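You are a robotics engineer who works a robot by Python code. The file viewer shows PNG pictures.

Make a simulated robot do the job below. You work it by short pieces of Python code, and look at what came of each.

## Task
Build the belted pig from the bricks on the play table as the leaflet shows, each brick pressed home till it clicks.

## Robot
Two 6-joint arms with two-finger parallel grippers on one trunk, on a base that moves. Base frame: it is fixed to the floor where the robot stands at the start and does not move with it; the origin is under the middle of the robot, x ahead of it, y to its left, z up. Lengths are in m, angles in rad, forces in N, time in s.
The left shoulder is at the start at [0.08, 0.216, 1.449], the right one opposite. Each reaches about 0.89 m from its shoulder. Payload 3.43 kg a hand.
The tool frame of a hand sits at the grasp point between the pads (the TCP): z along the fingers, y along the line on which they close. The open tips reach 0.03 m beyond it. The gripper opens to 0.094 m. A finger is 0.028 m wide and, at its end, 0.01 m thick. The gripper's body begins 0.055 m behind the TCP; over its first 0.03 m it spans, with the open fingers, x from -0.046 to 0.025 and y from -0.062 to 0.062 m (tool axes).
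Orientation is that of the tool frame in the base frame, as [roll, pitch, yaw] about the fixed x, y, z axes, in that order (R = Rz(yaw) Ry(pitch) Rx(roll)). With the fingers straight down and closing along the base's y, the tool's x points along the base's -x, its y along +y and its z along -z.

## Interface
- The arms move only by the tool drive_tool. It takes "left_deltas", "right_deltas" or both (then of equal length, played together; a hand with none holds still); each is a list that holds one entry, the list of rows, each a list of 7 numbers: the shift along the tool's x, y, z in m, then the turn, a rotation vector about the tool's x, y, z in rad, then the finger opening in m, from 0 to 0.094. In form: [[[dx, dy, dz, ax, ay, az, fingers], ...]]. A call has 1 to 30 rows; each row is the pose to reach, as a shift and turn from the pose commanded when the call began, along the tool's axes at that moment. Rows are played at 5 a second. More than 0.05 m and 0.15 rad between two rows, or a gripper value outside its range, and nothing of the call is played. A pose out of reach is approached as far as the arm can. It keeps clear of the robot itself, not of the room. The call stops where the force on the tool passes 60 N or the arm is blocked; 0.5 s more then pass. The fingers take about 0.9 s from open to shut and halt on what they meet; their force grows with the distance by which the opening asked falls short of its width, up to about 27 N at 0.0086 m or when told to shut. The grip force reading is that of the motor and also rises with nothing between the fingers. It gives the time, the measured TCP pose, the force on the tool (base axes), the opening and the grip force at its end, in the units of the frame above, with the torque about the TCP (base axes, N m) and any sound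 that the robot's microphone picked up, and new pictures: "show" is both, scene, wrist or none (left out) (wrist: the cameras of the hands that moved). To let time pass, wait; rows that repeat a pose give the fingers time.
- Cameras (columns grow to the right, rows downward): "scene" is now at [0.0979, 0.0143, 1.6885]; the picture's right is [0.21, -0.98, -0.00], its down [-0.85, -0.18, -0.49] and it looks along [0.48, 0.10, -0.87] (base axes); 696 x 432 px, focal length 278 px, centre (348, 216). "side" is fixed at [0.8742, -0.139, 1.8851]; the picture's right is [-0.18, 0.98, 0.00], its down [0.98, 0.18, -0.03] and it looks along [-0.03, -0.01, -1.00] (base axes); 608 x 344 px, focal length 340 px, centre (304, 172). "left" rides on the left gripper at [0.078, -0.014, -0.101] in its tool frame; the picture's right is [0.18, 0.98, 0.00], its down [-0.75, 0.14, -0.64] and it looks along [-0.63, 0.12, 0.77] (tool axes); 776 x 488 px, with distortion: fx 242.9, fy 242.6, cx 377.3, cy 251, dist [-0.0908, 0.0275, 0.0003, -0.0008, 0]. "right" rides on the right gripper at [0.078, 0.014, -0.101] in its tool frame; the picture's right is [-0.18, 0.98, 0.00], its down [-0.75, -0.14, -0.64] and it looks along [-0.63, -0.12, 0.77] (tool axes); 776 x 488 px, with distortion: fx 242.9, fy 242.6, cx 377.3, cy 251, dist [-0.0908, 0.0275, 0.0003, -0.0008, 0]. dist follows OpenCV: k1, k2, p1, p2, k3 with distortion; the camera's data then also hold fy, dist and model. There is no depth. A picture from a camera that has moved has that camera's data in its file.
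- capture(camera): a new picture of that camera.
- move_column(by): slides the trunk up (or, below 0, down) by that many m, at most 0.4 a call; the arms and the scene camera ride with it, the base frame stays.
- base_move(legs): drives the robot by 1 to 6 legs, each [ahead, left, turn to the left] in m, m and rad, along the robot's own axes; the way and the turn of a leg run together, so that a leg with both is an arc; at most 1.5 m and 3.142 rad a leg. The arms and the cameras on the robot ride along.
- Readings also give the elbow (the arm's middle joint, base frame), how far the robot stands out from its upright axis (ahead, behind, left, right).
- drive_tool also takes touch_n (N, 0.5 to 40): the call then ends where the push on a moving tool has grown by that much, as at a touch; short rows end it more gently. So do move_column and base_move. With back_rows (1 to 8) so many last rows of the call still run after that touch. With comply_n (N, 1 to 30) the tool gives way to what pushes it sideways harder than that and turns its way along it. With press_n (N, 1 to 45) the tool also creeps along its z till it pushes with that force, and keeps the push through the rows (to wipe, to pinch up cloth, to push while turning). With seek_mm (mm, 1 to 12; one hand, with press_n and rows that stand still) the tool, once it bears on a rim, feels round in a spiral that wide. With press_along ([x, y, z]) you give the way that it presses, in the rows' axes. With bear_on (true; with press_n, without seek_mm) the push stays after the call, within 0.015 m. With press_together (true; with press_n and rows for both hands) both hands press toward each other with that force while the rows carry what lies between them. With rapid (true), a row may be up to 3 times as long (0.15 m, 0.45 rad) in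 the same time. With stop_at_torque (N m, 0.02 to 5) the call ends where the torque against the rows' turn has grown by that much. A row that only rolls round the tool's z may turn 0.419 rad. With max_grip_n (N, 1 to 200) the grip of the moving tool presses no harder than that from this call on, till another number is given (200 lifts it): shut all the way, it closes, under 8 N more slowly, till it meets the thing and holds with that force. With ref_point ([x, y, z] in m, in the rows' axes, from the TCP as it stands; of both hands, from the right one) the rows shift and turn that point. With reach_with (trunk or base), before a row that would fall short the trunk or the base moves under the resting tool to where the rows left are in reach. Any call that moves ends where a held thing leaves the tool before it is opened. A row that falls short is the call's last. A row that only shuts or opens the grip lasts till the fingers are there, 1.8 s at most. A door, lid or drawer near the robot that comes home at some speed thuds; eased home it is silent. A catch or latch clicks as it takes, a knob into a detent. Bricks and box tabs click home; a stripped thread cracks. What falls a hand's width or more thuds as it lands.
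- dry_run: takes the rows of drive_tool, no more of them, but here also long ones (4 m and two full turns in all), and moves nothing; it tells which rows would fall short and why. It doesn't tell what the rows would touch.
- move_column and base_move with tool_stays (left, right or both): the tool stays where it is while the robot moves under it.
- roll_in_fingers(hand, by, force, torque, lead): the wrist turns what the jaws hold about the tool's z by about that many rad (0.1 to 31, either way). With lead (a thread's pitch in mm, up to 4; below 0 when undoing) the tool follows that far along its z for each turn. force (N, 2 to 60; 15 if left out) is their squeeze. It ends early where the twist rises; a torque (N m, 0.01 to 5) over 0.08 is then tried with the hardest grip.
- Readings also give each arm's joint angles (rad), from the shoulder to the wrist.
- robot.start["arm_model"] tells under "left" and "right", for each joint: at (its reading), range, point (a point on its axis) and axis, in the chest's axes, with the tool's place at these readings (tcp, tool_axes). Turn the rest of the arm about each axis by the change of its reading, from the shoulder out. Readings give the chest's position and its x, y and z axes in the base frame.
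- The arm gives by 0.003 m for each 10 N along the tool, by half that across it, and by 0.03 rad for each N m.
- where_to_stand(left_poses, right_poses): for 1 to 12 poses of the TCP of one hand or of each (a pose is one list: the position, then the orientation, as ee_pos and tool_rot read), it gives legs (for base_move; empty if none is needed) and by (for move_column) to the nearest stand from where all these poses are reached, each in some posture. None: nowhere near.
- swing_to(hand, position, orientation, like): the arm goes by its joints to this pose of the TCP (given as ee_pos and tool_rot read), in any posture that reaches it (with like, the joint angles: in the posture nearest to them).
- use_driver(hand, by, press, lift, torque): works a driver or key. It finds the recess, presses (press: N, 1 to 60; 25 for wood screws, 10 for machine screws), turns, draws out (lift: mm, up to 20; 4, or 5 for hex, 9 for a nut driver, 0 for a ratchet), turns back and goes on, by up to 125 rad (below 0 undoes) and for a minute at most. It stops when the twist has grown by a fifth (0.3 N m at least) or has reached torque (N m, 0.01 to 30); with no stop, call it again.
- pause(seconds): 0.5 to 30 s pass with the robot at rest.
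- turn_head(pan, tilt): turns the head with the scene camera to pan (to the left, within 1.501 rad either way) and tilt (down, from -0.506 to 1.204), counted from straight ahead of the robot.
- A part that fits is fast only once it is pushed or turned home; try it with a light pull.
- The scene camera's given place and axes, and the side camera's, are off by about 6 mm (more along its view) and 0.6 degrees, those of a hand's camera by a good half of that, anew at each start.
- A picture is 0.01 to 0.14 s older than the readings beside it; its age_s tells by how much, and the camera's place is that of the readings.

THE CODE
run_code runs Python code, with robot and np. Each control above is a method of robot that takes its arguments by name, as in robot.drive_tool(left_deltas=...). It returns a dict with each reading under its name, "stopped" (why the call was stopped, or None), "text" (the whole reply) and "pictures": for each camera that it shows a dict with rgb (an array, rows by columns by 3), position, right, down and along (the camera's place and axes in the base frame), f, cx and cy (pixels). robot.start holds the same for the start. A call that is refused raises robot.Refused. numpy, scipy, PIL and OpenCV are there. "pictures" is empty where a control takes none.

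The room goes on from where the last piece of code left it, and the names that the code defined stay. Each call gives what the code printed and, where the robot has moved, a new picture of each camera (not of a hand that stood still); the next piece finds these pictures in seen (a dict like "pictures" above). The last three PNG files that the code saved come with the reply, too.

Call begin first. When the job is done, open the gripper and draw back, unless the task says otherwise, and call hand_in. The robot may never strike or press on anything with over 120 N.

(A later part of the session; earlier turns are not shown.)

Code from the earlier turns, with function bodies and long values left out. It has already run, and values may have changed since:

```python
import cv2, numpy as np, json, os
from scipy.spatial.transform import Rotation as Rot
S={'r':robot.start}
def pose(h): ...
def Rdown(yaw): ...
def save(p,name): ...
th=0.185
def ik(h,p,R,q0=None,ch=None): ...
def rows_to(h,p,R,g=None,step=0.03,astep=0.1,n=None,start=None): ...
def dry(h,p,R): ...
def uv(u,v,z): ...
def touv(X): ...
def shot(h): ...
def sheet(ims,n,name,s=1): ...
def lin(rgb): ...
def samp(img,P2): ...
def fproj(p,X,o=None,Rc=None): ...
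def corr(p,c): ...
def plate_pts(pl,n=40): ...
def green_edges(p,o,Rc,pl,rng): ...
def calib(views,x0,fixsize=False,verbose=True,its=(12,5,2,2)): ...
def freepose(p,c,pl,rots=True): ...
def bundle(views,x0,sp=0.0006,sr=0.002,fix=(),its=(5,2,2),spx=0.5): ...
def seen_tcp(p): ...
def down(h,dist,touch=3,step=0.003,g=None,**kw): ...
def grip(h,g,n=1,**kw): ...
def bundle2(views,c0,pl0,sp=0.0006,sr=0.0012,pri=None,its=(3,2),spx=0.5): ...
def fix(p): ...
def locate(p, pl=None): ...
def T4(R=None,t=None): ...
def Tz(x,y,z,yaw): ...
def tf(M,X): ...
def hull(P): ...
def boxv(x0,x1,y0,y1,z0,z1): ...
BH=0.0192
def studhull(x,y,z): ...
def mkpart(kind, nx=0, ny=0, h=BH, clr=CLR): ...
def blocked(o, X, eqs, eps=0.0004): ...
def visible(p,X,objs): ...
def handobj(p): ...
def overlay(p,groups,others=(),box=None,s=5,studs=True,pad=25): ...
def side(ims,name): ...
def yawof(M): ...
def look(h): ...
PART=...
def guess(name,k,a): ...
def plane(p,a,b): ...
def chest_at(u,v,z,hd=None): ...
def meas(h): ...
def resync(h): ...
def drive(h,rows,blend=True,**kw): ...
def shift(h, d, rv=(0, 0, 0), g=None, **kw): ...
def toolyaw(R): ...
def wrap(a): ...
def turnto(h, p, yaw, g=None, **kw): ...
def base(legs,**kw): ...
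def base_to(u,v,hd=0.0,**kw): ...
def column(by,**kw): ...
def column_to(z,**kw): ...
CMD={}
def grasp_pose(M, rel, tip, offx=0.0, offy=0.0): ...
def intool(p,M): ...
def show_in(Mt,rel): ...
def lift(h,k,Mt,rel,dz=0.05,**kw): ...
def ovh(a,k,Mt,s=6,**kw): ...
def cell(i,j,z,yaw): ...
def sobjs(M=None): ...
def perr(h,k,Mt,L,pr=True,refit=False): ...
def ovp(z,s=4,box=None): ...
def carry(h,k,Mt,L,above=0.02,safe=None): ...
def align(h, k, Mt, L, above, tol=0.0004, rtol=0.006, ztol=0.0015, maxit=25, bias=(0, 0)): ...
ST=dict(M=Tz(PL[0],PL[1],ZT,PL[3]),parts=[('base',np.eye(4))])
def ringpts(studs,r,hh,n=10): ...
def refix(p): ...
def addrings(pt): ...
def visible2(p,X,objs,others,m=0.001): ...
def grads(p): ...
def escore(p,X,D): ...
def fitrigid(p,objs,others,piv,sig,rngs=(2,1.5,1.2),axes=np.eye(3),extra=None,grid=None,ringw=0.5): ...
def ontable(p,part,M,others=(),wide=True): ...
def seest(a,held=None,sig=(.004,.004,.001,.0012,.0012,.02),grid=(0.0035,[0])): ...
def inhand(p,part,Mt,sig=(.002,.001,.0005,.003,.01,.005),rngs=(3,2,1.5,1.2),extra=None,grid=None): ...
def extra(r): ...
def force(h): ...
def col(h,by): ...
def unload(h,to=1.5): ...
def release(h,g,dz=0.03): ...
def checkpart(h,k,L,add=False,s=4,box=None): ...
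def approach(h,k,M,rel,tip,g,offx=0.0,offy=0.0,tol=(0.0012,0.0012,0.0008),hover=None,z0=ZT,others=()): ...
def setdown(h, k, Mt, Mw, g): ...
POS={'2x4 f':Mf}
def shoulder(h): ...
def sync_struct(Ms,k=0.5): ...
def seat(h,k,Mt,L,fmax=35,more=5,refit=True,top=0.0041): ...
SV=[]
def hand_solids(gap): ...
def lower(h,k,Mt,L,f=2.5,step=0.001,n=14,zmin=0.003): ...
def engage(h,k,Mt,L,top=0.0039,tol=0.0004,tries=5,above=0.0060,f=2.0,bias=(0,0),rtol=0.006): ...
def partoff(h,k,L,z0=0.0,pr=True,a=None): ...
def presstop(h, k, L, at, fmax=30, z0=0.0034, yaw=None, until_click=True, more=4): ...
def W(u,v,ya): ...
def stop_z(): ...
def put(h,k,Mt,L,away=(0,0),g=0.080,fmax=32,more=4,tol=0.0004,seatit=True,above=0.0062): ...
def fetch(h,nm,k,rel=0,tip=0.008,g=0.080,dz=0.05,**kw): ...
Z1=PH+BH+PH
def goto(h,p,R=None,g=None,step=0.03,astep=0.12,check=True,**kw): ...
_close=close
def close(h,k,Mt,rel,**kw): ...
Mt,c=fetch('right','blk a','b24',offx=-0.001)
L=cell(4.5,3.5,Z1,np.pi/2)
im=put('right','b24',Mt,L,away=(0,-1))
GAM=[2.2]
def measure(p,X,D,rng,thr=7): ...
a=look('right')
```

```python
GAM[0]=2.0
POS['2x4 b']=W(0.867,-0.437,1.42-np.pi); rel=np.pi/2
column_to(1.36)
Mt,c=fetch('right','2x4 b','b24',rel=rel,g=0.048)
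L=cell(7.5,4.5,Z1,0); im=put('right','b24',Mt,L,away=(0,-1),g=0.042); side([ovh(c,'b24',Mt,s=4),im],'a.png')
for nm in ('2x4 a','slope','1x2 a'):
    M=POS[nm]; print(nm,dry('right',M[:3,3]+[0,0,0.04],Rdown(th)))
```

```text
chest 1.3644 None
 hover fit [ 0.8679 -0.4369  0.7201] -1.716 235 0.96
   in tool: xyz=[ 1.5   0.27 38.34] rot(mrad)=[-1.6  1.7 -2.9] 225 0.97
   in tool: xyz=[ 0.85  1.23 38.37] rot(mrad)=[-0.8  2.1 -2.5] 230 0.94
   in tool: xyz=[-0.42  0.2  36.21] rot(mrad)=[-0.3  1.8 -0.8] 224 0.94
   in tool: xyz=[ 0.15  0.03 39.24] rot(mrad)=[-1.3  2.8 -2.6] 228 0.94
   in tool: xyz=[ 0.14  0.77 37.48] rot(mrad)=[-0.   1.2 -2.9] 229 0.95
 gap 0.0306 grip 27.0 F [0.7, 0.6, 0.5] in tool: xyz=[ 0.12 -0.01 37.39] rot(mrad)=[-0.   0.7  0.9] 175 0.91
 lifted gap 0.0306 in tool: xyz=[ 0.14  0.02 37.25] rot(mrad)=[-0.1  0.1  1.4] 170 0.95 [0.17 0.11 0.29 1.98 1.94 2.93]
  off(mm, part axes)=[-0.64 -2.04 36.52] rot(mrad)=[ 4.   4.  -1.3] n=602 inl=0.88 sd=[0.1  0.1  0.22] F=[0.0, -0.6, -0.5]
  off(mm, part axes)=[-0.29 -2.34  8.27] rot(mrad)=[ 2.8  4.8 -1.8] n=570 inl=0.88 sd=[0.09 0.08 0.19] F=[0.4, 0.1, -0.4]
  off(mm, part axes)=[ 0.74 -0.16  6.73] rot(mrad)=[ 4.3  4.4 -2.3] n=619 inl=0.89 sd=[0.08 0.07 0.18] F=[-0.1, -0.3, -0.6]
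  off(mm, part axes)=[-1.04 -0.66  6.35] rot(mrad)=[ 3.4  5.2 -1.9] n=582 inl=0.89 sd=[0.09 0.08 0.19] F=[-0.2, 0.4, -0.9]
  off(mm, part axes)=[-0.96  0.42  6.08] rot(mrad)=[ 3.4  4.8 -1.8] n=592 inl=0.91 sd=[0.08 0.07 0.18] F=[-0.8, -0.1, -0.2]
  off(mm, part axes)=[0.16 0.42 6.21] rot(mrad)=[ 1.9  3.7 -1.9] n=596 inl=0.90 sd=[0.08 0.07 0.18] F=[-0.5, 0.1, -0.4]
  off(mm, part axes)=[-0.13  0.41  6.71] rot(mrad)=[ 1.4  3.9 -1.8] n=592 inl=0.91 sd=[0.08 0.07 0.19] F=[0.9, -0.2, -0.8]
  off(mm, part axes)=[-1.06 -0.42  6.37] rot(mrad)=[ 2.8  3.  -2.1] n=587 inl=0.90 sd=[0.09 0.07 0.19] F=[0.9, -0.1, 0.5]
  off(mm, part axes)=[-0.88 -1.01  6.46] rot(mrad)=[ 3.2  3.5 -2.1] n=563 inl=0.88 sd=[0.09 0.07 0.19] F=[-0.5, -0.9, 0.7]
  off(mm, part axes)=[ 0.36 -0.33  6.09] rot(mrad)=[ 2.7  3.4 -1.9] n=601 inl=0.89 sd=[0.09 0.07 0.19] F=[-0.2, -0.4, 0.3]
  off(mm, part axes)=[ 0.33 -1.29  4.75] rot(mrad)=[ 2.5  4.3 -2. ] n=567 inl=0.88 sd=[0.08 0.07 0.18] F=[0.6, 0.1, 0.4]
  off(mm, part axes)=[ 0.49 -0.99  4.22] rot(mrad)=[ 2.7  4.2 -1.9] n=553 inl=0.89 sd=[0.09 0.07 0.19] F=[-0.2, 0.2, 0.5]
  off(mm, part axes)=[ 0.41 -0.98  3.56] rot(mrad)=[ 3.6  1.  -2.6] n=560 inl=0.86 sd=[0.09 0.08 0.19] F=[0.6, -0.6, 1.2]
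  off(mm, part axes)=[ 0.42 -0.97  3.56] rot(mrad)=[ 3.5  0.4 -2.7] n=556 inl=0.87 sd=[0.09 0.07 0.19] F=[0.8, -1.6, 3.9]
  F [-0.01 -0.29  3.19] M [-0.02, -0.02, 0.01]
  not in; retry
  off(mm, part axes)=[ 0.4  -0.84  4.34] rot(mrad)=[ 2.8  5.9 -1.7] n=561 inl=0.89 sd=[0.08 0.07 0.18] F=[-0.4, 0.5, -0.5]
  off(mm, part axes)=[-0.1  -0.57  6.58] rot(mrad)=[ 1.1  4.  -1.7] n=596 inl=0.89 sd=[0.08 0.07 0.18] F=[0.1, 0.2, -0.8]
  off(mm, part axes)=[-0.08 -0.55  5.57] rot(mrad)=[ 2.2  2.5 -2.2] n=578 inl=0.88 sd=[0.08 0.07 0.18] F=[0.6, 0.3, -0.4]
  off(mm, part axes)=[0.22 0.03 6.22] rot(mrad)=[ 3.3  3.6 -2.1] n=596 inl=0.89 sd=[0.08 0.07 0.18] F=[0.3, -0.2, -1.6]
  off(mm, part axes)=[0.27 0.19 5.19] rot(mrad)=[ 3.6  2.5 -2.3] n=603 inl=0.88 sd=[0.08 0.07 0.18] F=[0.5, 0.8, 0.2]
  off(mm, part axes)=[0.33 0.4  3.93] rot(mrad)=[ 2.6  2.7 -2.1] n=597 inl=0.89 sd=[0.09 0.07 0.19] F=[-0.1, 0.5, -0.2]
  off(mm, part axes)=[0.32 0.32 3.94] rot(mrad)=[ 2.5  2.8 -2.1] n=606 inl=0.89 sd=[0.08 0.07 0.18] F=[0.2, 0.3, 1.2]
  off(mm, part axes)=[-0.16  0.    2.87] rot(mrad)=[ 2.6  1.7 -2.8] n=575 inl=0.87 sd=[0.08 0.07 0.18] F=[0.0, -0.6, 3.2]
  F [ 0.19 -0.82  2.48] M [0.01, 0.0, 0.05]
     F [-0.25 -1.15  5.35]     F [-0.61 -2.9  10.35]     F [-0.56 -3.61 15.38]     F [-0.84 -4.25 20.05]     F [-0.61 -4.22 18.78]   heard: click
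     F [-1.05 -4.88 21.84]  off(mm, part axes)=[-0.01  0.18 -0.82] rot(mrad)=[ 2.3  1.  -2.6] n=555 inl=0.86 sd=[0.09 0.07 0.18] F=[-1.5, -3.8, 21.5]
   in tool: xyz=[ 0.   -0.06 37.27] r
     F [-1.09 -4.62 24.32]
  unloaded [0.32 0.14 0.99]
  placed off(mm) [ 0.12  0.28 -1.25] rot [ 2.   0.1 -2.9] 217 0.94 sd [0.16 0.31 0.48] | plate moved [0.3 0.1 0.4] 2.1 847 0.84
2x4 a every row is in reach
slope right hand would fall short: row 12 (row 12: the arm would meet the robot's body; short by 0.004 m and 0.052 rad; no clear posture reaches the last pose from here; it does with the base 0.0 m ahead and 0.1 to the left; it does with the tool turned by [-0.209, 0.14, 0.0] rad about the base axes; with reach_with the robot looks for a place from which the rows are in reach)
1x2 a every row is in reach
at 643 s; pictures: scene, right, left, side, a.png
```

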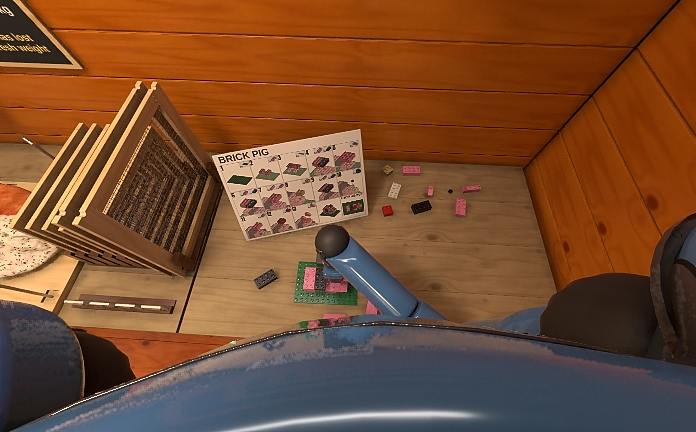

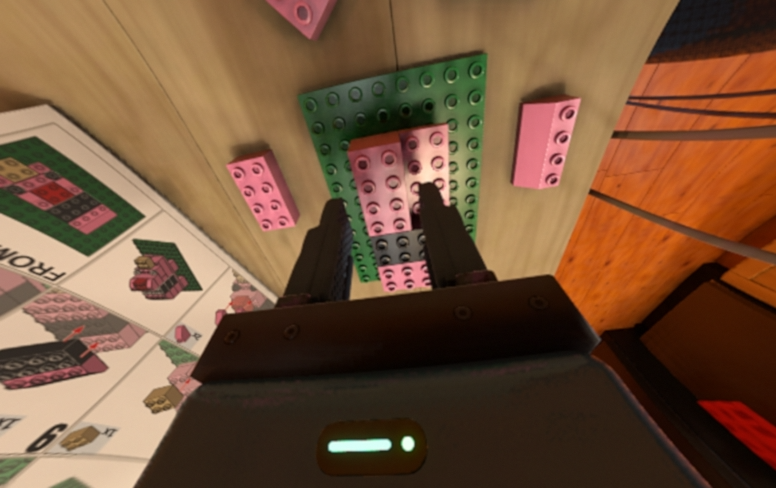

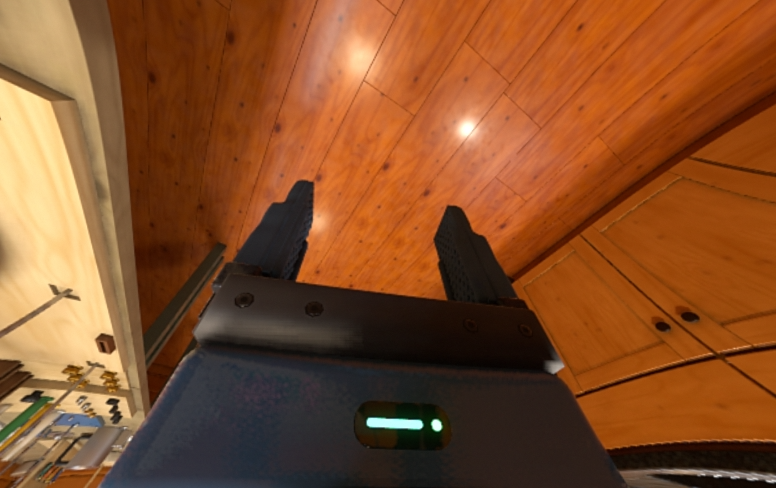

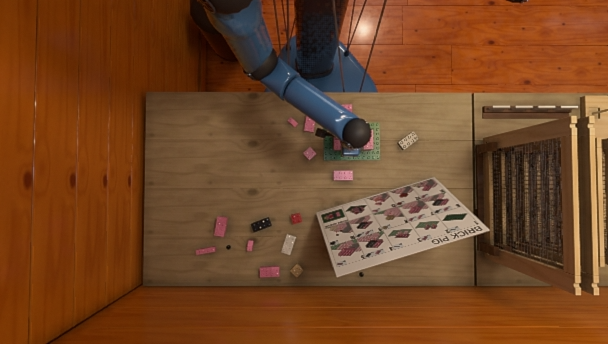

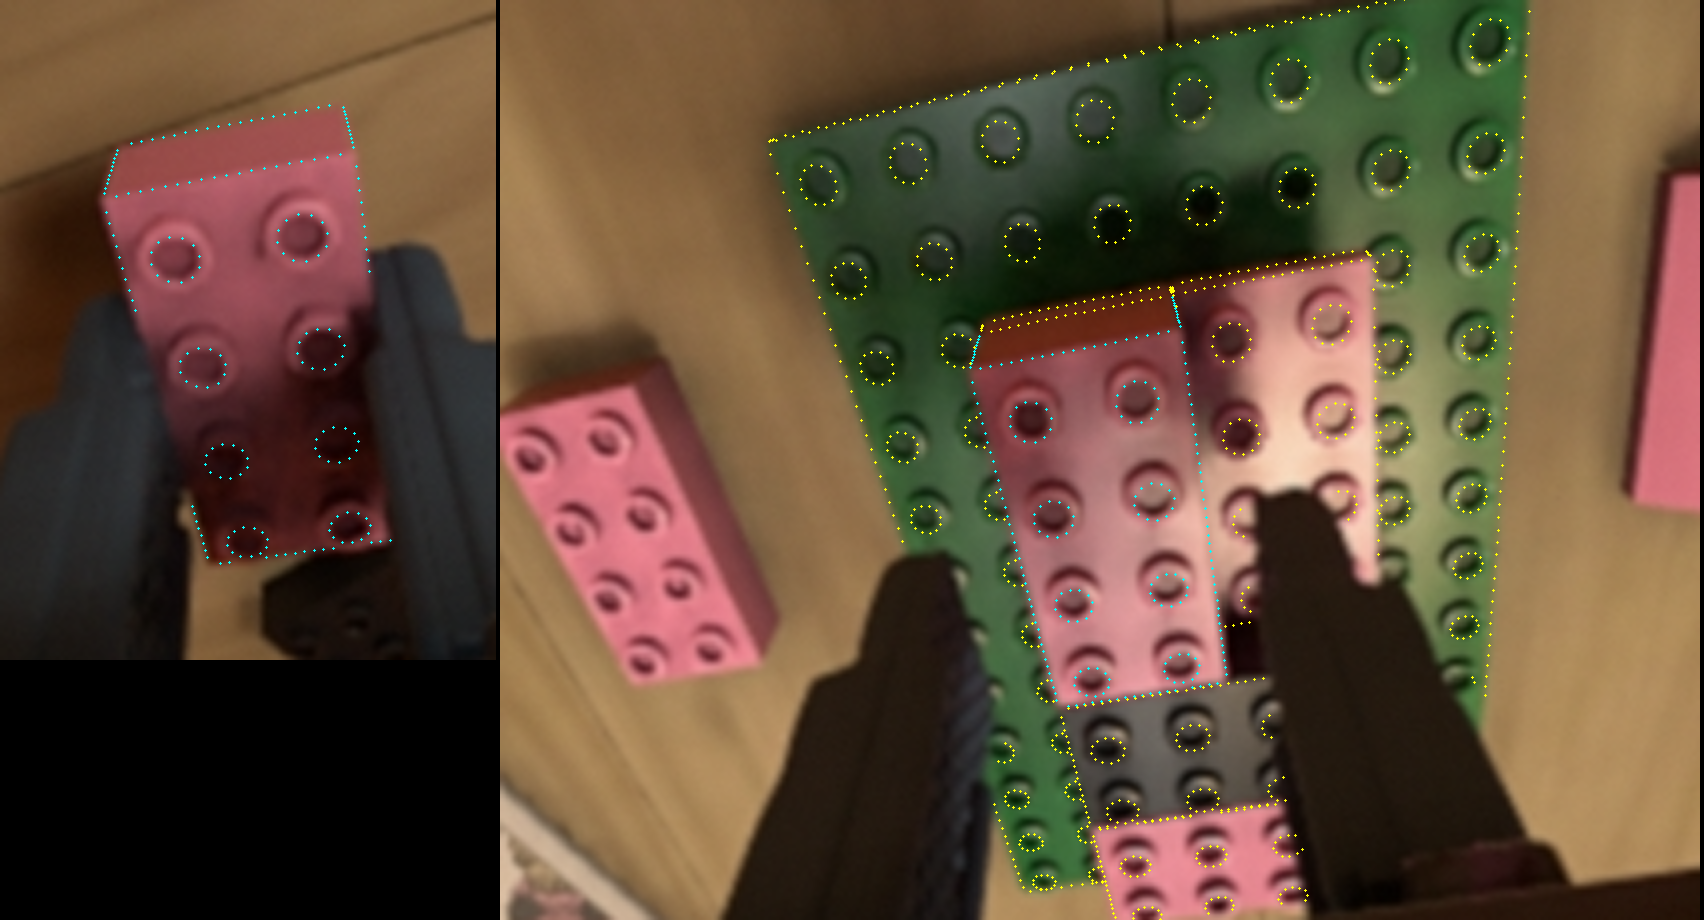

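```python
engage.__defaults__=(0.0035,0.0004,6,0.0056,2.0,(0,0),0.006); lower.__defaults__=(2.5,0.001,14,0.0012)
POS['2x4 a']=W(0.6258,-0.2718,1.41-np.pi); rel=np.pi/2
column_to(1.38)
Mt,c=fetch('right','2x4 a','b24',rel=rel,tip=BH+0.0012,g=0.038,tol=(0.0012,0.0012,0.0004))
L=cell(7.5,2.5,Z1,0); z=put('right','b24',Mt,L,away=(-1,-1),seatit=False,above=0.0058); side([ovh(c,'b24',Mt,s=4),ovp(z)],'a.png')
```

```text
chest 1.3812 None
 hover fit [ 0.6244 -0.271   0.7194] -1.736 228 0.93
   in tool: xyz=[-0.71  0.69 50.76] rot(mrad)=[-4.1 -0.5  5.1] 227 0.95
 gap 0.0246 grip 26.7 F [-0.5, -0.5, 1.3] in tool: xyz=[-0.73  0.01 50.74] rot(mrad)=[-0.  -1.   0.3] 162 0.87
 lifted gap 0.0246 in tool: xyz=[-0.76  0.01 50.64] rot(mrad)=[ 0.1 -1.5  0.3] 160 0.9 [0.17 0.13 0.32 1.98 1.96 3.52]
  off(mm, part axes)=[-2.79 -1.95 35.21] rot(mrad)=[-4.3  1.5  7.8] n=637 inl=0.83 sd=[0.11 0.12 0.2 ] F=[0.2, -0.4, -0.1]
  off(mm, part axes)=[-2.76 -3.83  8.32] rot(mrad)=[ 5.1  0.7 -3.7] n=526 inl=0.88 sd=[0.1  0.11 0.18] F=[0.7, -0.3, -0.7]
  off(mm, part axes)=[0.   0.02 5.08] rot(mrad)=[ 3.   3.3 -4.6] n=572 inl=0.90 sd=[0.09 0.09 0.18] F=[-1.3, -0.5, -0.3]
  off(mm, part axes)=[-0.04  0.02  3.94] rot(mrad)=[ 4.9  1.5 -4.5] n=551 inl=0.89 sd=[0.09 0.09 0.18] F=[-0.2, -0.2, 0.1]
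  off(mm, part axes)=[ 0.01 -0.02  3.21] rot(mrad)=[ 3.8  2.2 -3.1] n=544 inl=0.88 sd=[0.09 0.09 0.17] F=[0.0, -0.3, -0.1]
  off(mm, part axes)=[-0.19 -0.06  2.82] rot(mrad)=[3.1 0.1 3.7] n=550 inl=0.88 sd=[0.09 0.09 0.18] F=[0.7, -0.7, 3.7]
  F [ 0.04 -0.94  2.8 ] M [0.0, 0.04, 0.08]
at 663 s; pictures: scene, right, left, side, a.png
```

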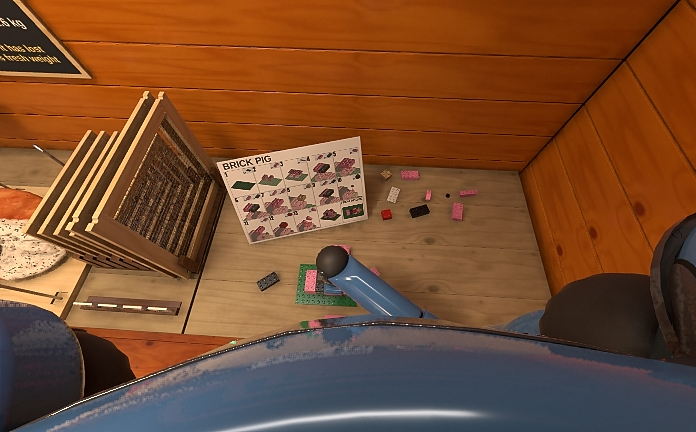

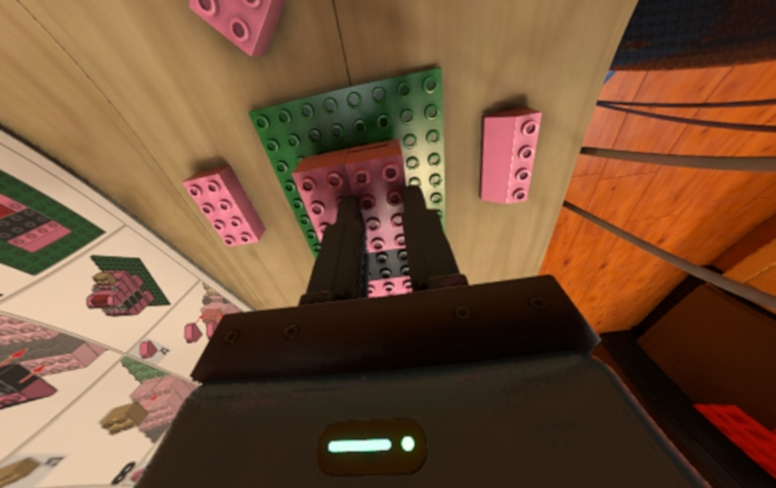

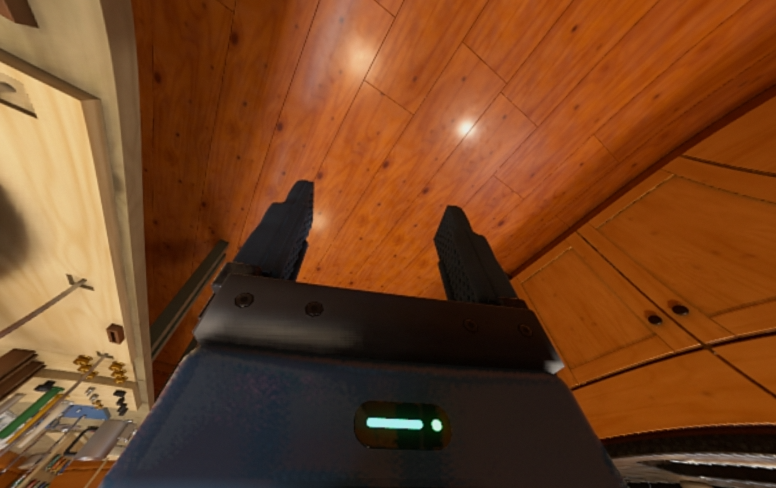

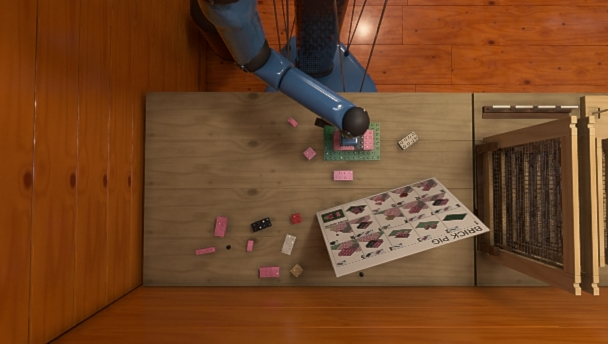

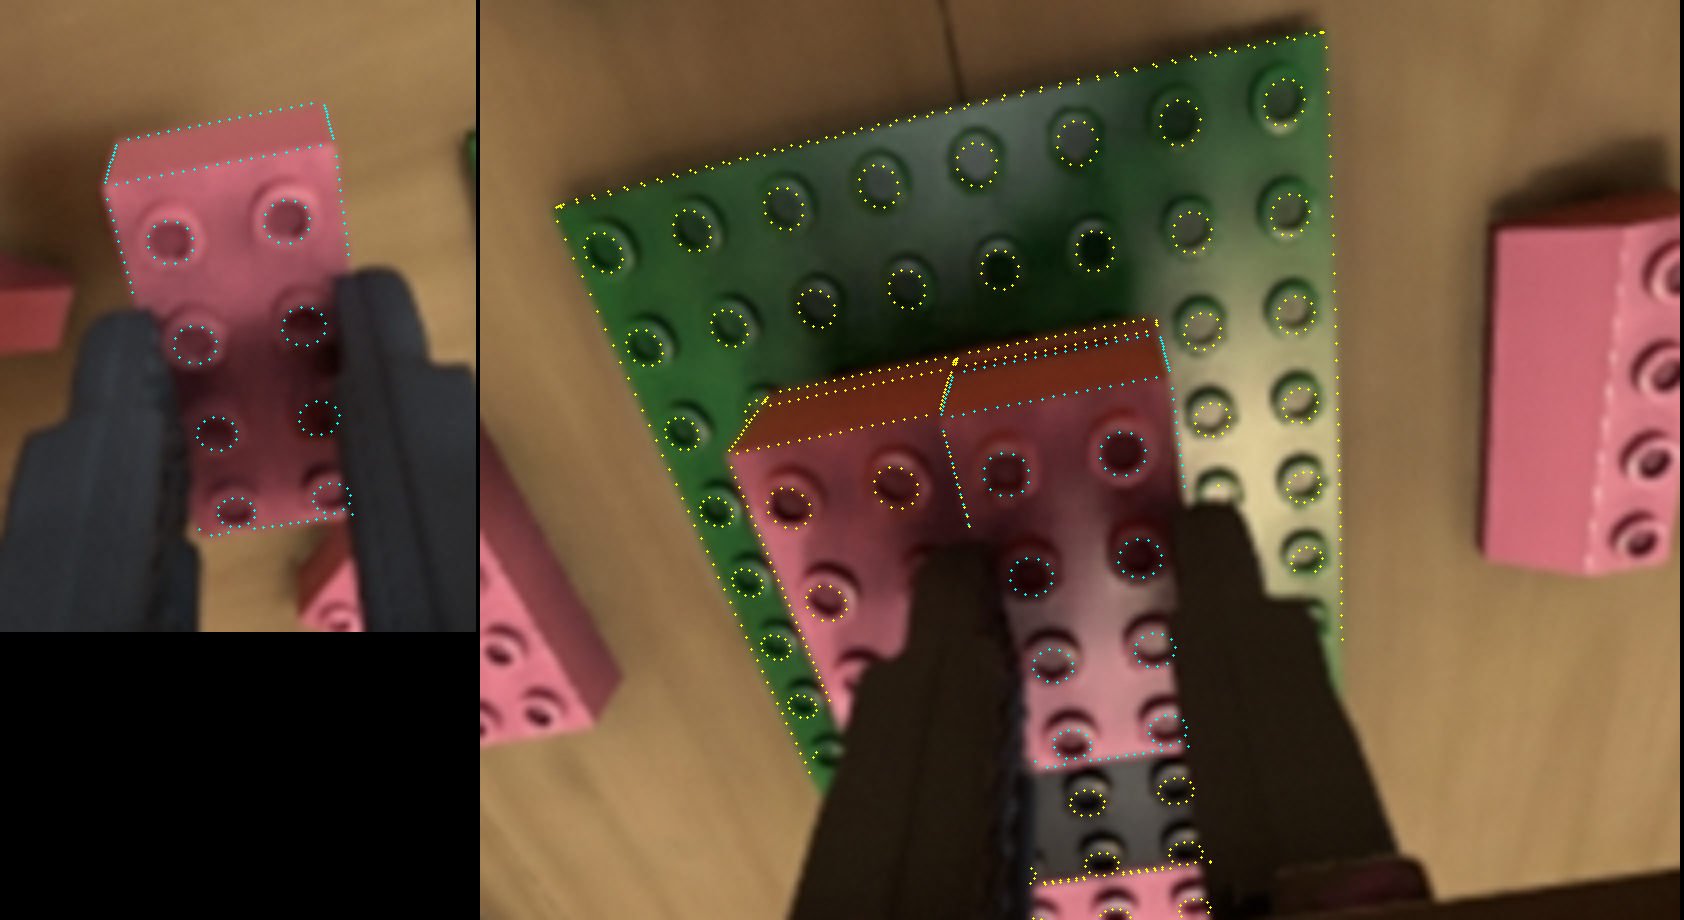

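```python
col('right',0.0005); grip('right',0.029); column(0.012)
E,Ms,a=partoff('right','b24',L,0.003); sync_struct(Ms)
assert np.abs(E[:2,3]).max()<0.0008
n=presstop('right','b24',L,(0,0.001)); print('clicks',n)
shift('right',[0,0,0.02],g=0.08)
im,Ms=checkpart('right','b24',L,add=n>0); save(im,'a.png'); sync_struct(Ms)
```

```text
part off(mm) [-0.13  0.49  2.41] rot [11.6  6.3 -0.2] 178 0.97 sd [0.31 0.36 0.56]
  part off(mm) [0.   0.46 2.61] rot [14.3  0.1 -1.8] 122 0.93 sd [0.34 0.34 1.05]
  part off(mm) [0.09 0.57 2.6 ] rot [14.6  0.8 -5.7] 113 0.94 sd [0.36 0.36 1.1 ]
     F [-0.13 -0.18 -0.32]
     F [ 0.38 -0.61  0.51]
     F [ 0.11 -0.43  5.15]
     F [-0.38 -1.96 10.81]
     F [-0.13 -2.85 15.18]
     F [-0.15 -2.85 16.75]
   heard: click
     F [-1.09 -1.52 17.94]
     F [-0.5  -3.72 21.15]
clicks 1
  placed off(mm) [ 0.02  0.39 -1.48] rot [2.6 1.8 0.9] 204 0.88 sd [0.21 0.4  0.67] | plate moved [ 0.8 -0.4  0.5] 0.2 1230 0.81
at 683 s; pictures: scene, right, left, side, a.png
```

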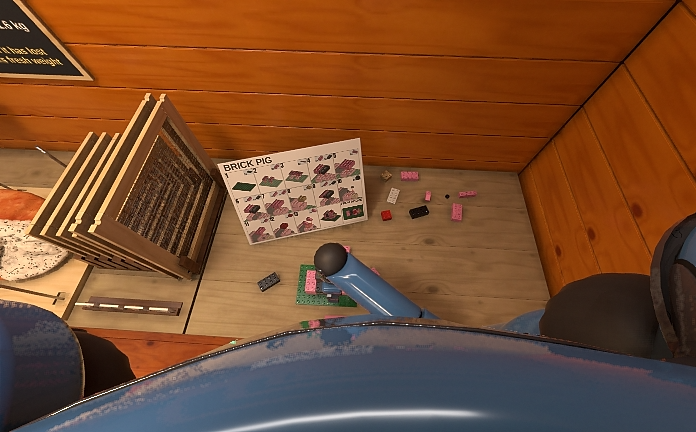

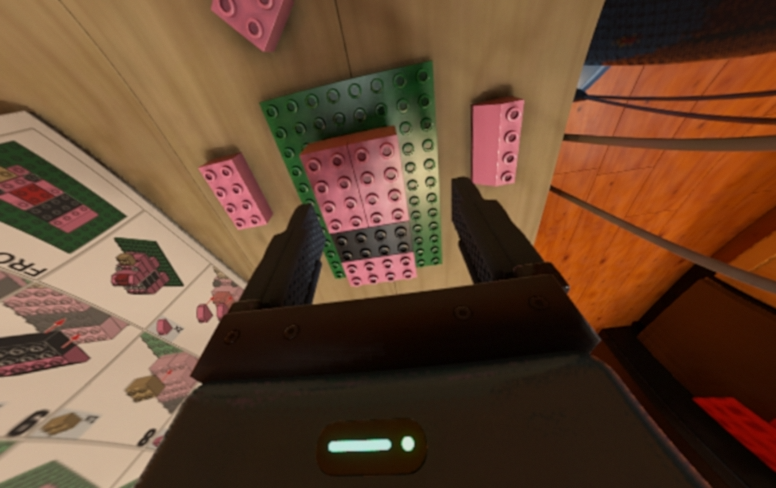

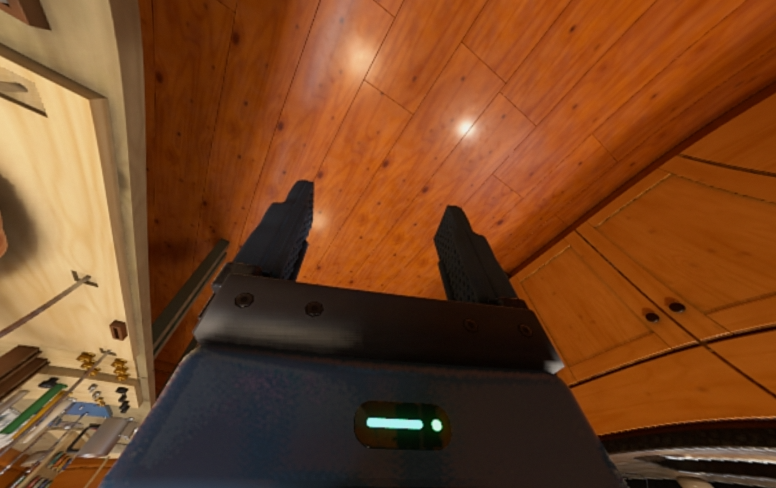

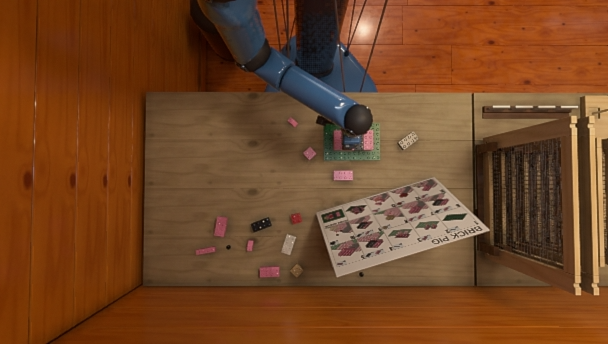

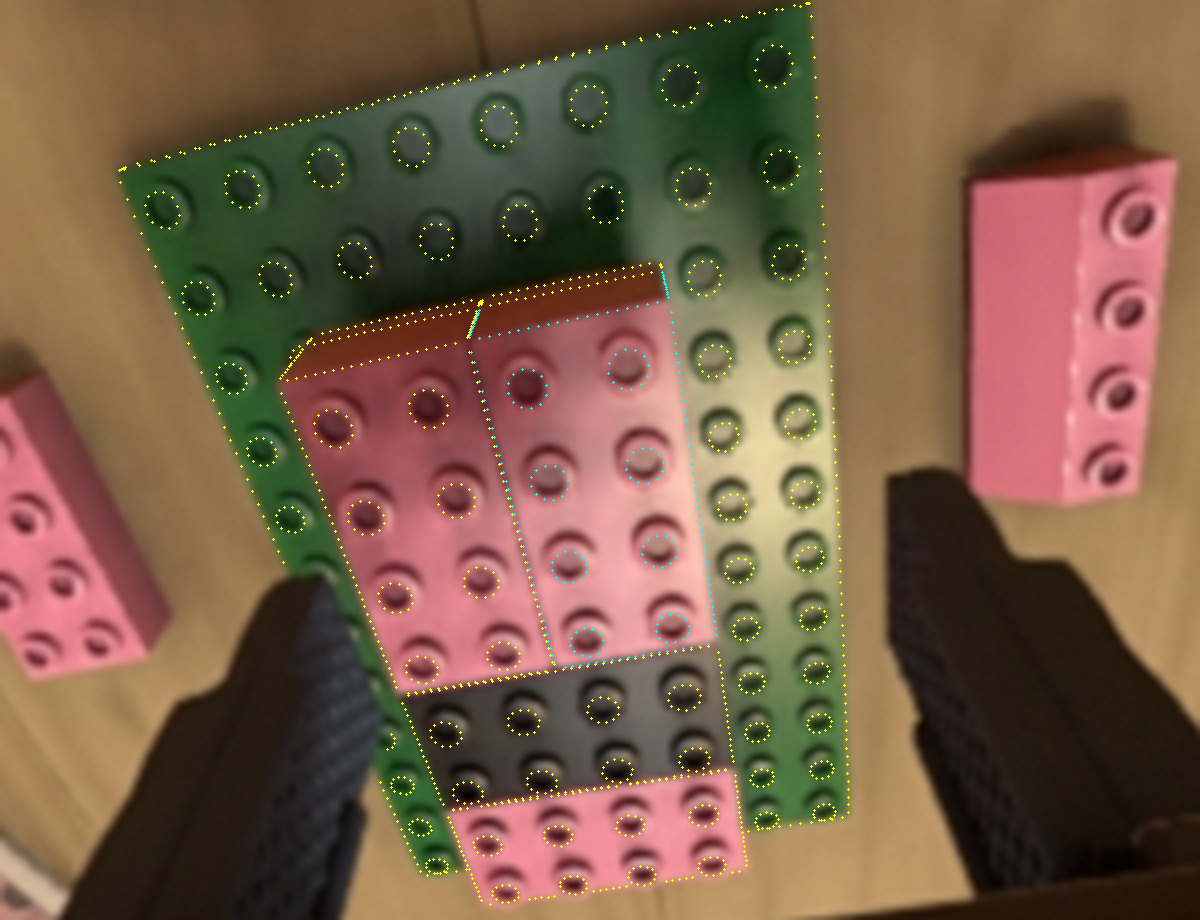

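```python
Z2=Z1+BH; Z3=Z2+BH; Z4=Z3+BH
column_to(1.385)
Mt,c=fetch('right','2x4 f','b24')
L=cell(2.5,3.5,Z2,np.pi/2); im1=put('right','b24',Mt,L,above=0.0058)
column_to(1.385)
Mt,c=fetch('right','blk b','b24',offx=-0.001)
L=cell(4.5,3.5,Z2,np.pi/2); im2=put('right','b24',Mt,L,away=(0,-1),above=0.0058); save(im2,'a.png')
```

```text
chest 1.3856 None
 hover fit [ 0.806  -0.1609  0.7207] 0.005 257 0.97
   in tool: xyz=[ 1.16 -0.11 37.88] rot(mrad)=[-5.3 -3.2  5.2] 251 0.98
 gap 0.0626 grip 26.8 F [0.3, 0.0, 0.2] in tool: xyz=[ 1.09 -0.03 37.84] rot(mrad)=[-0.2 -3.8  1.6] 214 0.97
 lifted gap 0.0626 in tool: xyz=[ 1.   -0.04 37.9 ] rot(mrad)=[-0.3 -4.3  2.3] 205 0.88 [0.16 0.12 0.27 1.95 1.96 3.04]
  off(mm, part axes)=[-0.48  0.2  15.39] rot(mrad)=[-0.2 -3.5  5.3] n=731 inl=0.76 sd=[0.1  0.07 0.19] F=[-0.2, 0.4, -0.7]
  off(mm, part axes)=[-0.73  1.09  8.08] rot(mrad)=[ 0.8 -3.1  2.1] n=709 inl=0.76 sd=[0.1  0.06 0.19] F=[0.5, 0.4, -0.2]
  off(mm, part axes)=[-0.3   0.02  5.61] rot(mrad)=[-0.5 -4.2  2.1] n=679 inl=0.75 sd=[0.1  0.06 0.19] F=[0.3, 0.7, -1.1]
  off(mm, part axes)=[-0.06 -0.04  4.51] rot(mrad)=[-2.3 -4.   2. ] n=667 inl=0.73 sd=[0.1  0.06 0.19] F=[0.1, -0.4, -0.3]
  off(mm, part axes)=[0.36 0.15 3.15] rot(mrad)=[-1.5 -3.   3.5] n=674 inl=0.76 sd=[0.1  0.06 0.18] F=[-0.4, 0.5, 0.6]
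  off(mm, part axes)=[0.36 0.13 3.05] rot(mrad)=[-2.1 -4.6  3.1] n=660 inl=0.76 sd=[0.1  0.06 0.18] F=[-0.6, 0.9, 2.7]
  F [-0.57  0.88  2.71] M [0.01, 0.02, 0.0]
     F [ 0.2  -1.15  7.9 ]     F [-0.13 -2.2  10.65]     F [-0.41 -3.31 14.59]     F [-0.41 -4.27 20.21]   heard: click
     F [-0.95 -2.41 17.4 ]  off(mm, part axes)=[ 0.34 -0.   -0.35] rot(mrad)=[-1.5 -3.7  1.7] n=594 inl=0.79 sd=[0.1  0.06 0.18] F=[-1.4, -0.9, 16.3]
   in tool: xyz=[ 1.11 -0.08 37.7 ] r
     F [-0.47 -3.93 20.18]
  unloaded [ 0.07 -0.34  0.63]
  placed off(mm) [ 0.4   0.06 -0.88] rot [-2.3  1.9  0.2] 216 0.96 sd [0.14 0.25 0.37] | plate moved [ 2.1  0.2 -0.5] -0.2 899 0.74
chest 1.3851 None
 hover fit [ 0.971  -0.4356  0.7201] 0.357 199 0.94
   in tool: xyz=[-1.26 -0.41 38.45] rot(mrad)=[-3.2 -1.9 -6. ] 171 0.93
 gap 0.0626 grip 27.1 F [0.7, -0.4, -0.2] in tool: xyz=[-1.67 -0.1  38.51] rot(mrad)=[-0.2 -1.9  1.5] 132 0.96
 lifted gap 0.0626 in tool: xyz=[-1.72 -0.04 38.56] rot(mrad)=[-0.3 -2.1  2.2] 146 0.97 [0.2  0.24 0.31 1.96 1.97 3.12]
  off(mm, part axes)=[-3.86 -0.22 34.48] rot(mrad)=[ 1.7  0.9 -6.5] n=982 inl=0.77 sd=[0.09 0.07 0.17] F=[-0.3, 0.0, -0.9]
  off(mm, part axes)=[-2.16 -2.03  7.  ] rot(mrad)=[-4.9 -1.5  2.1] n=756 inl=0.85 sd=[0.06 0.06 0.13] F=[0.0, 0.9, 0.0]
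  off(mm, part axes)=[-0.14  0.22  5.75] rot(mrad)=[-5.9  0.2  2.1] n=828 inl=0.82 sd=[0.06 0.06 0.13] F=[0.6, -0.6, -0.2]
  off(mm, part axes)=[0.15 0.08 5.31] rot(mrad)=[-5.9 -0.8  2.1] n=818 inl=0.81 sd=[0.06 0.06 0.13] F=[-0.1, 0.2, 0.4]
  off(mm, part axes)=[0.33 0.01 3.95] rot(mrad)=[-4.2  0.5  2.2] n=821 inl=0.82 sd=[0.06 0.06 0.12] F=[-0.1, 0.2, -1.4]
  off(mm, part axes)=[ 0.12 -0.05  3.17] rot(mrad)=[-5.3  0.1  0.3] n=810 inl=0.81 sd=[0.06 0.05 0.13] F=[-0.1, 0.2, 2.9]
  off(mm, part axes)=[ 0.13 -0.05  3.15] rot(mrad)=[-4.5 -1.3  0.5] n=813 inl=0.82 sd=[0.06 0.06 0.13] F=[0.0, 0.8, 3.5]
  F [-0.32  1.12  2.98] M [0.01, 0.04, -0.01]
     F [-0.45 -1.23  8.47]     F [-0.36 -3.35 13.13]     F [-0.39 -2.54 15.3 ]     F [-1.13 -2.39 19.73]   heard: click
     F [-1.   -2.28 17.66]  off(mm, part axes)=[ 0.56 -0.07 -0.13] rot(mrad)=[-6.7 -4.7  0.7] n=763 inl=0.85 sd=[0.06 0.05 0.12] F=[-0.7, -2.6, 18.4]
   in tool: xyz=[-2.13  0.   38.26] r
     F [-0.84 -3.41 22.35]
  unloaded [-0.28  0.93  2.4 ]
  placed off(mm) [ 0.02 -0.08  0.61] rot [ 0.  -8.2  1.3] 204 0.77 sd [0.16 0.28 0.45] | plate moved [ 0.3  0.7 -0. ] 0.7 1135 0.76
at 751 s; pictures: scene, right, left, side, a.png
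```

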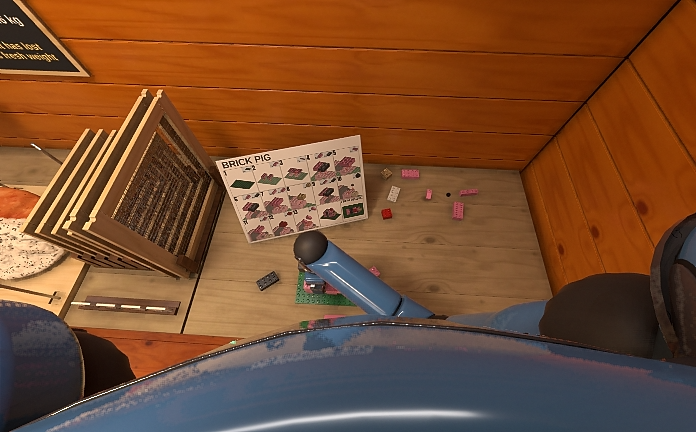

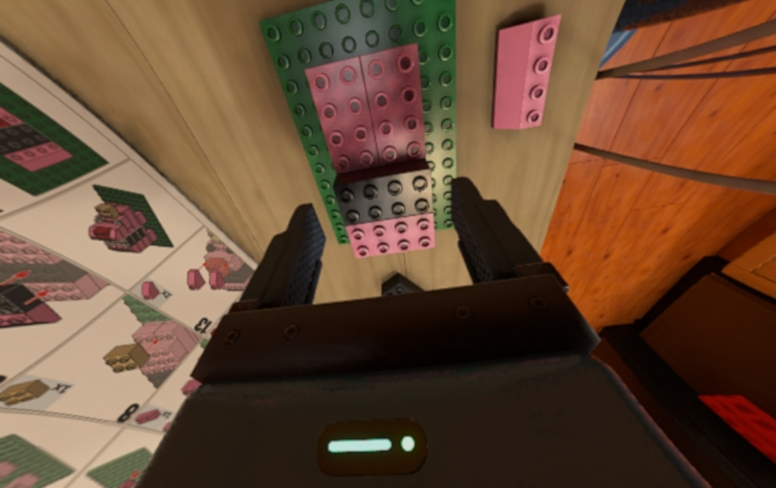

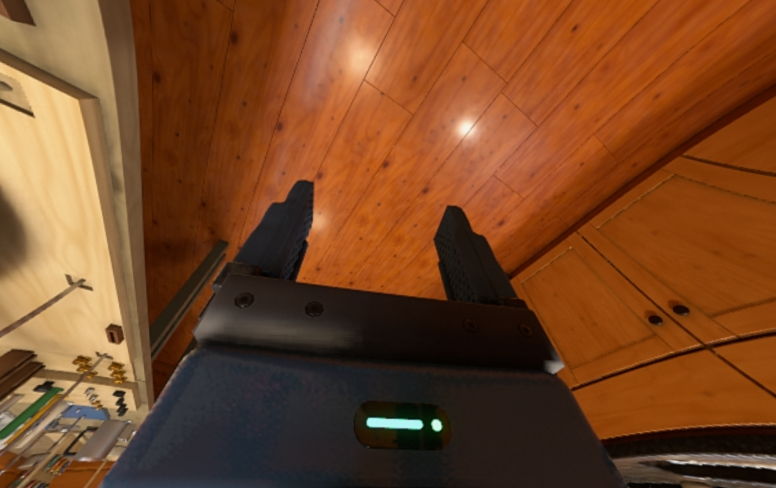

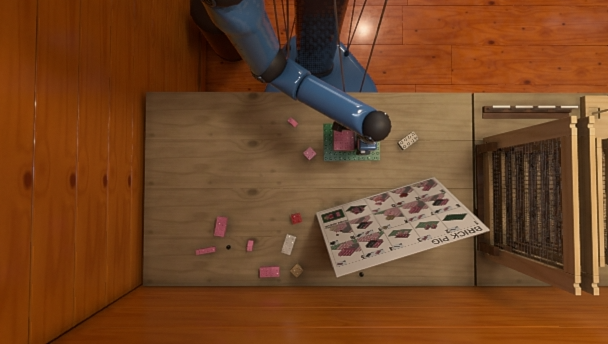

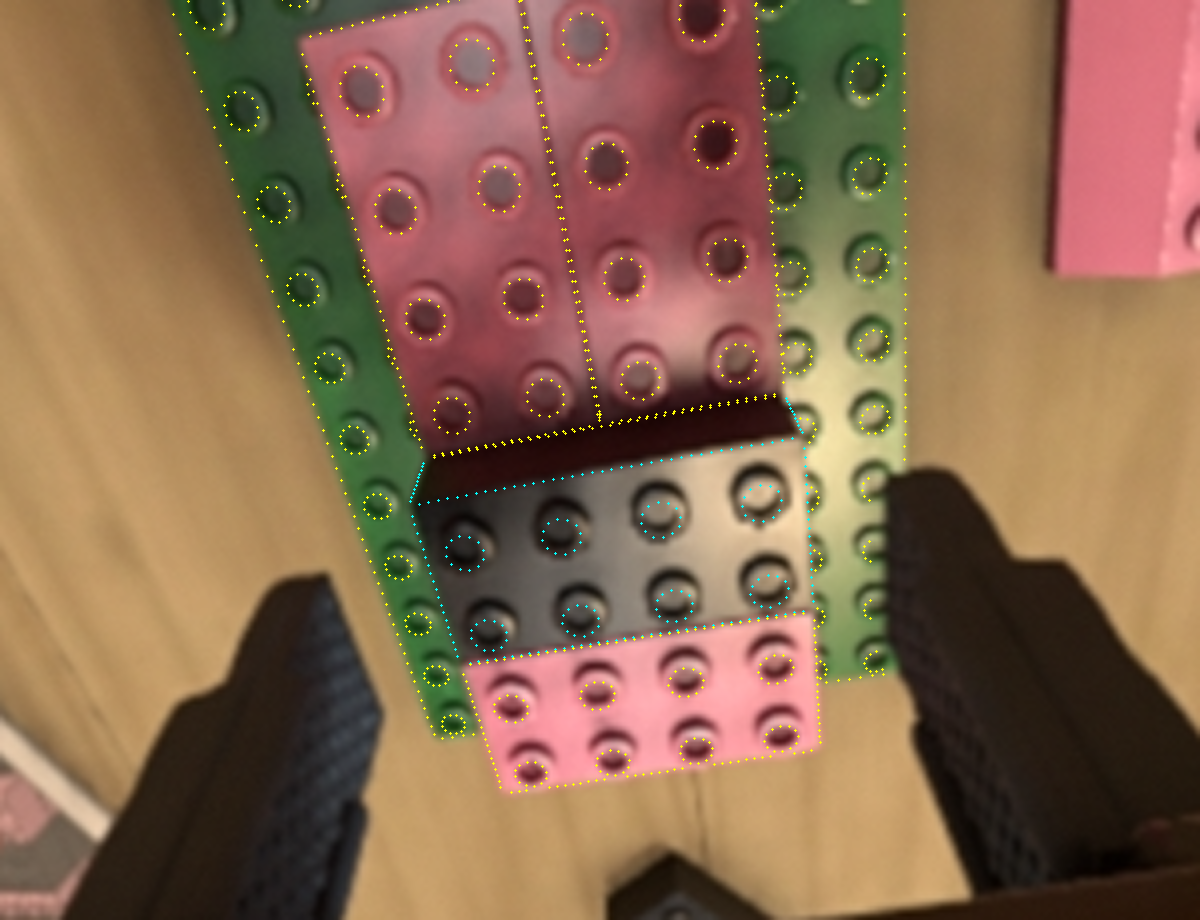

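```python
def go_out(h,M,yaw,cz,g,hz=0.80):
    # over a far part, then sink the trunk to cz
    zs=max(CMD[h][2,3],stop_z()+0.045)
    if zs>CMD[h][2,3]+0.002: shift(h,[0,0,zs-CMD[h][2,3]])
    c=S['r']['chest position'][2]
    turnto(h,uv(0.85,-0.42,CMD[h][2,3]),yaw,g=g)
    p=M[:3,3].copy(); p[2]=hz+c-cz; goto(h,p)
    column_to(cz)
def come_back(h,cz=1.40):
    column_to(cz); goto(h,uv(0.85,-0.42,cz-0.515),step=0.025)
def fetch_far(h,nm,k,cz,rel=0,tip=0.008,g=0.080,back=1.40,**kw):
    go_out(h,POS[nm],yawof(POS[nm])+rel,cz,g)
    M,Mt,a=approach(h,k,POS[nm],rel,tip,g,**kw); POS[nm]=M
    Mt,b=close(h,k,Mt,rel); Mt,c=lift(h,k,Mt,rel,dz=0.04); come_back(h,back); return Mt,c
Mt,c=fetch_far('right','1x4 b','b14',1.255,offx=-0.0082)
L=cell(6,3.5,Z2,np.pi/2); im=put('right','b14',Mt,L,away=(0,-1),above=0.0058,fmax=22); side([ovh(c,'b14',Mt,s=4),im],'a.png')
```

```text
chest 1.2585 None
 hover fit [ 1.057  -0.6209  0.7199] 0.172 181 0.96
   in tool: xyz=[-7.6   0.98 37.48] rot(mrad)=[ 3.1  1.8 -4.5] 156 0.85
 gap 0.0624 grip 26.7 F [-0.1, -0.3, 0.7] in tool: xyz=[-7.62 -0.07 37.55] rot(mrad)=[ 0.1  1.8 -0.6] 114 0.82
 lifted gap 0.0624 in tool: xyz=[-7.58 -0.27 37.64] rot(mrad)=[ 0.2  1.8 -1.2] 144 0.96 [0.25 0.31 0.36 1.95 1.97 3.14]
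chest 1.3993 None
  off(mm, part axes)=[-2.45 -3.07 34.93] rot(mrad)=[-6.2  2.  -1.4] n=1018 inl=0.77 sd=[0.07 0.08 0.15] F=[-0.7, 0.2, -0.1]
  off(mm, part axes)=[-2.5  -0.8   7.02] rot(mrad)=[ 4.4  2.6 -2.5] n=834 inl=0.85 sd=[0.06 0.07 0.13] F=[0.5, 0.2, 0.3]
  off(mm, part axes)=[-0.12 -0.79  5.73] rot(mrad)=[ 3.4  3.  -2.6] n=838 inl=0.86 sd=[0.06 0.06 0.13] F=[-0.7, -0.1, 0.3]
  off(mm, part axes)=[0.07 0.18 5.12] rot(mrad)=[ 4.5  3.5 -2.2] n=854 inl=0.84 sd=[0.06 0.06 0.13] F=[-0.7, 0.4, 0.3]
  off(mm, part axes)=[0.35 0.02 4.06] rot(mrad)=[ 4.1  1.9 -2.1] n=835 inl=0.83 sd=[0.06 0.06 0.13] F=[0.5, 0.4, -0.4]
  off(mm, part axes)=[ 0.01 -0.09  3.13] rot(mrad)=[ 3.4  0.9 -2.6] n=829 inl=0.83 sd=[0.06 0.06 0.13] F=[-0.4, -0.4, 0.1]
  off(mm, part axes)=[ 0.56 -0.18  2.18] rot(mrad)=[4.  1.8 0.6] n=821 inl=0.84 sd=[0.06 0.06 0.12] F=[0.1, 0.0, 1.6]
  off(mm, part axes)=[ 0.57 -0.18  1.97] rot(mrad)=[4.  1.9 0.6] n=814 inl=0.83 sd=[0.06 0.06 0.13] F=[1.7, 0.2, 3.1]
  F [ 0.2  -0.54  2.93] M [0.05, -0.01, 0.06]
     F [-0.25 -1.49  7.28]     F [-0.41 -1.86  9.24]   heard: click
     F [-0.59 -0.58  8.55]  off(mm, part axes)=[ 0.69 -0.04 -1.29] rot(mrad)=[ 0.4 -0.3  0.3] n=811 inl=0.83 sd=[0.06 0.06 0.13] F=[-1.0, -0.2, 9.0]
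   in tool: xyz=[-7.68 -0.17 37.74] r
     F [-0.25 -1.4  13.44]
  unloaded [-0.37 -0.49  0.49]
  placed off(mm) [ 0.09 -0.05 -0.9 ] rot [-0.4  8.4 -2.3] 158 0.99 sd [0.15 0.33 0.5 ] | plate moved [ 0.4 -0.6  0.1] -1.6 1310 0.75
at 791 s; pictures: scene, right, left, side, a.png
```

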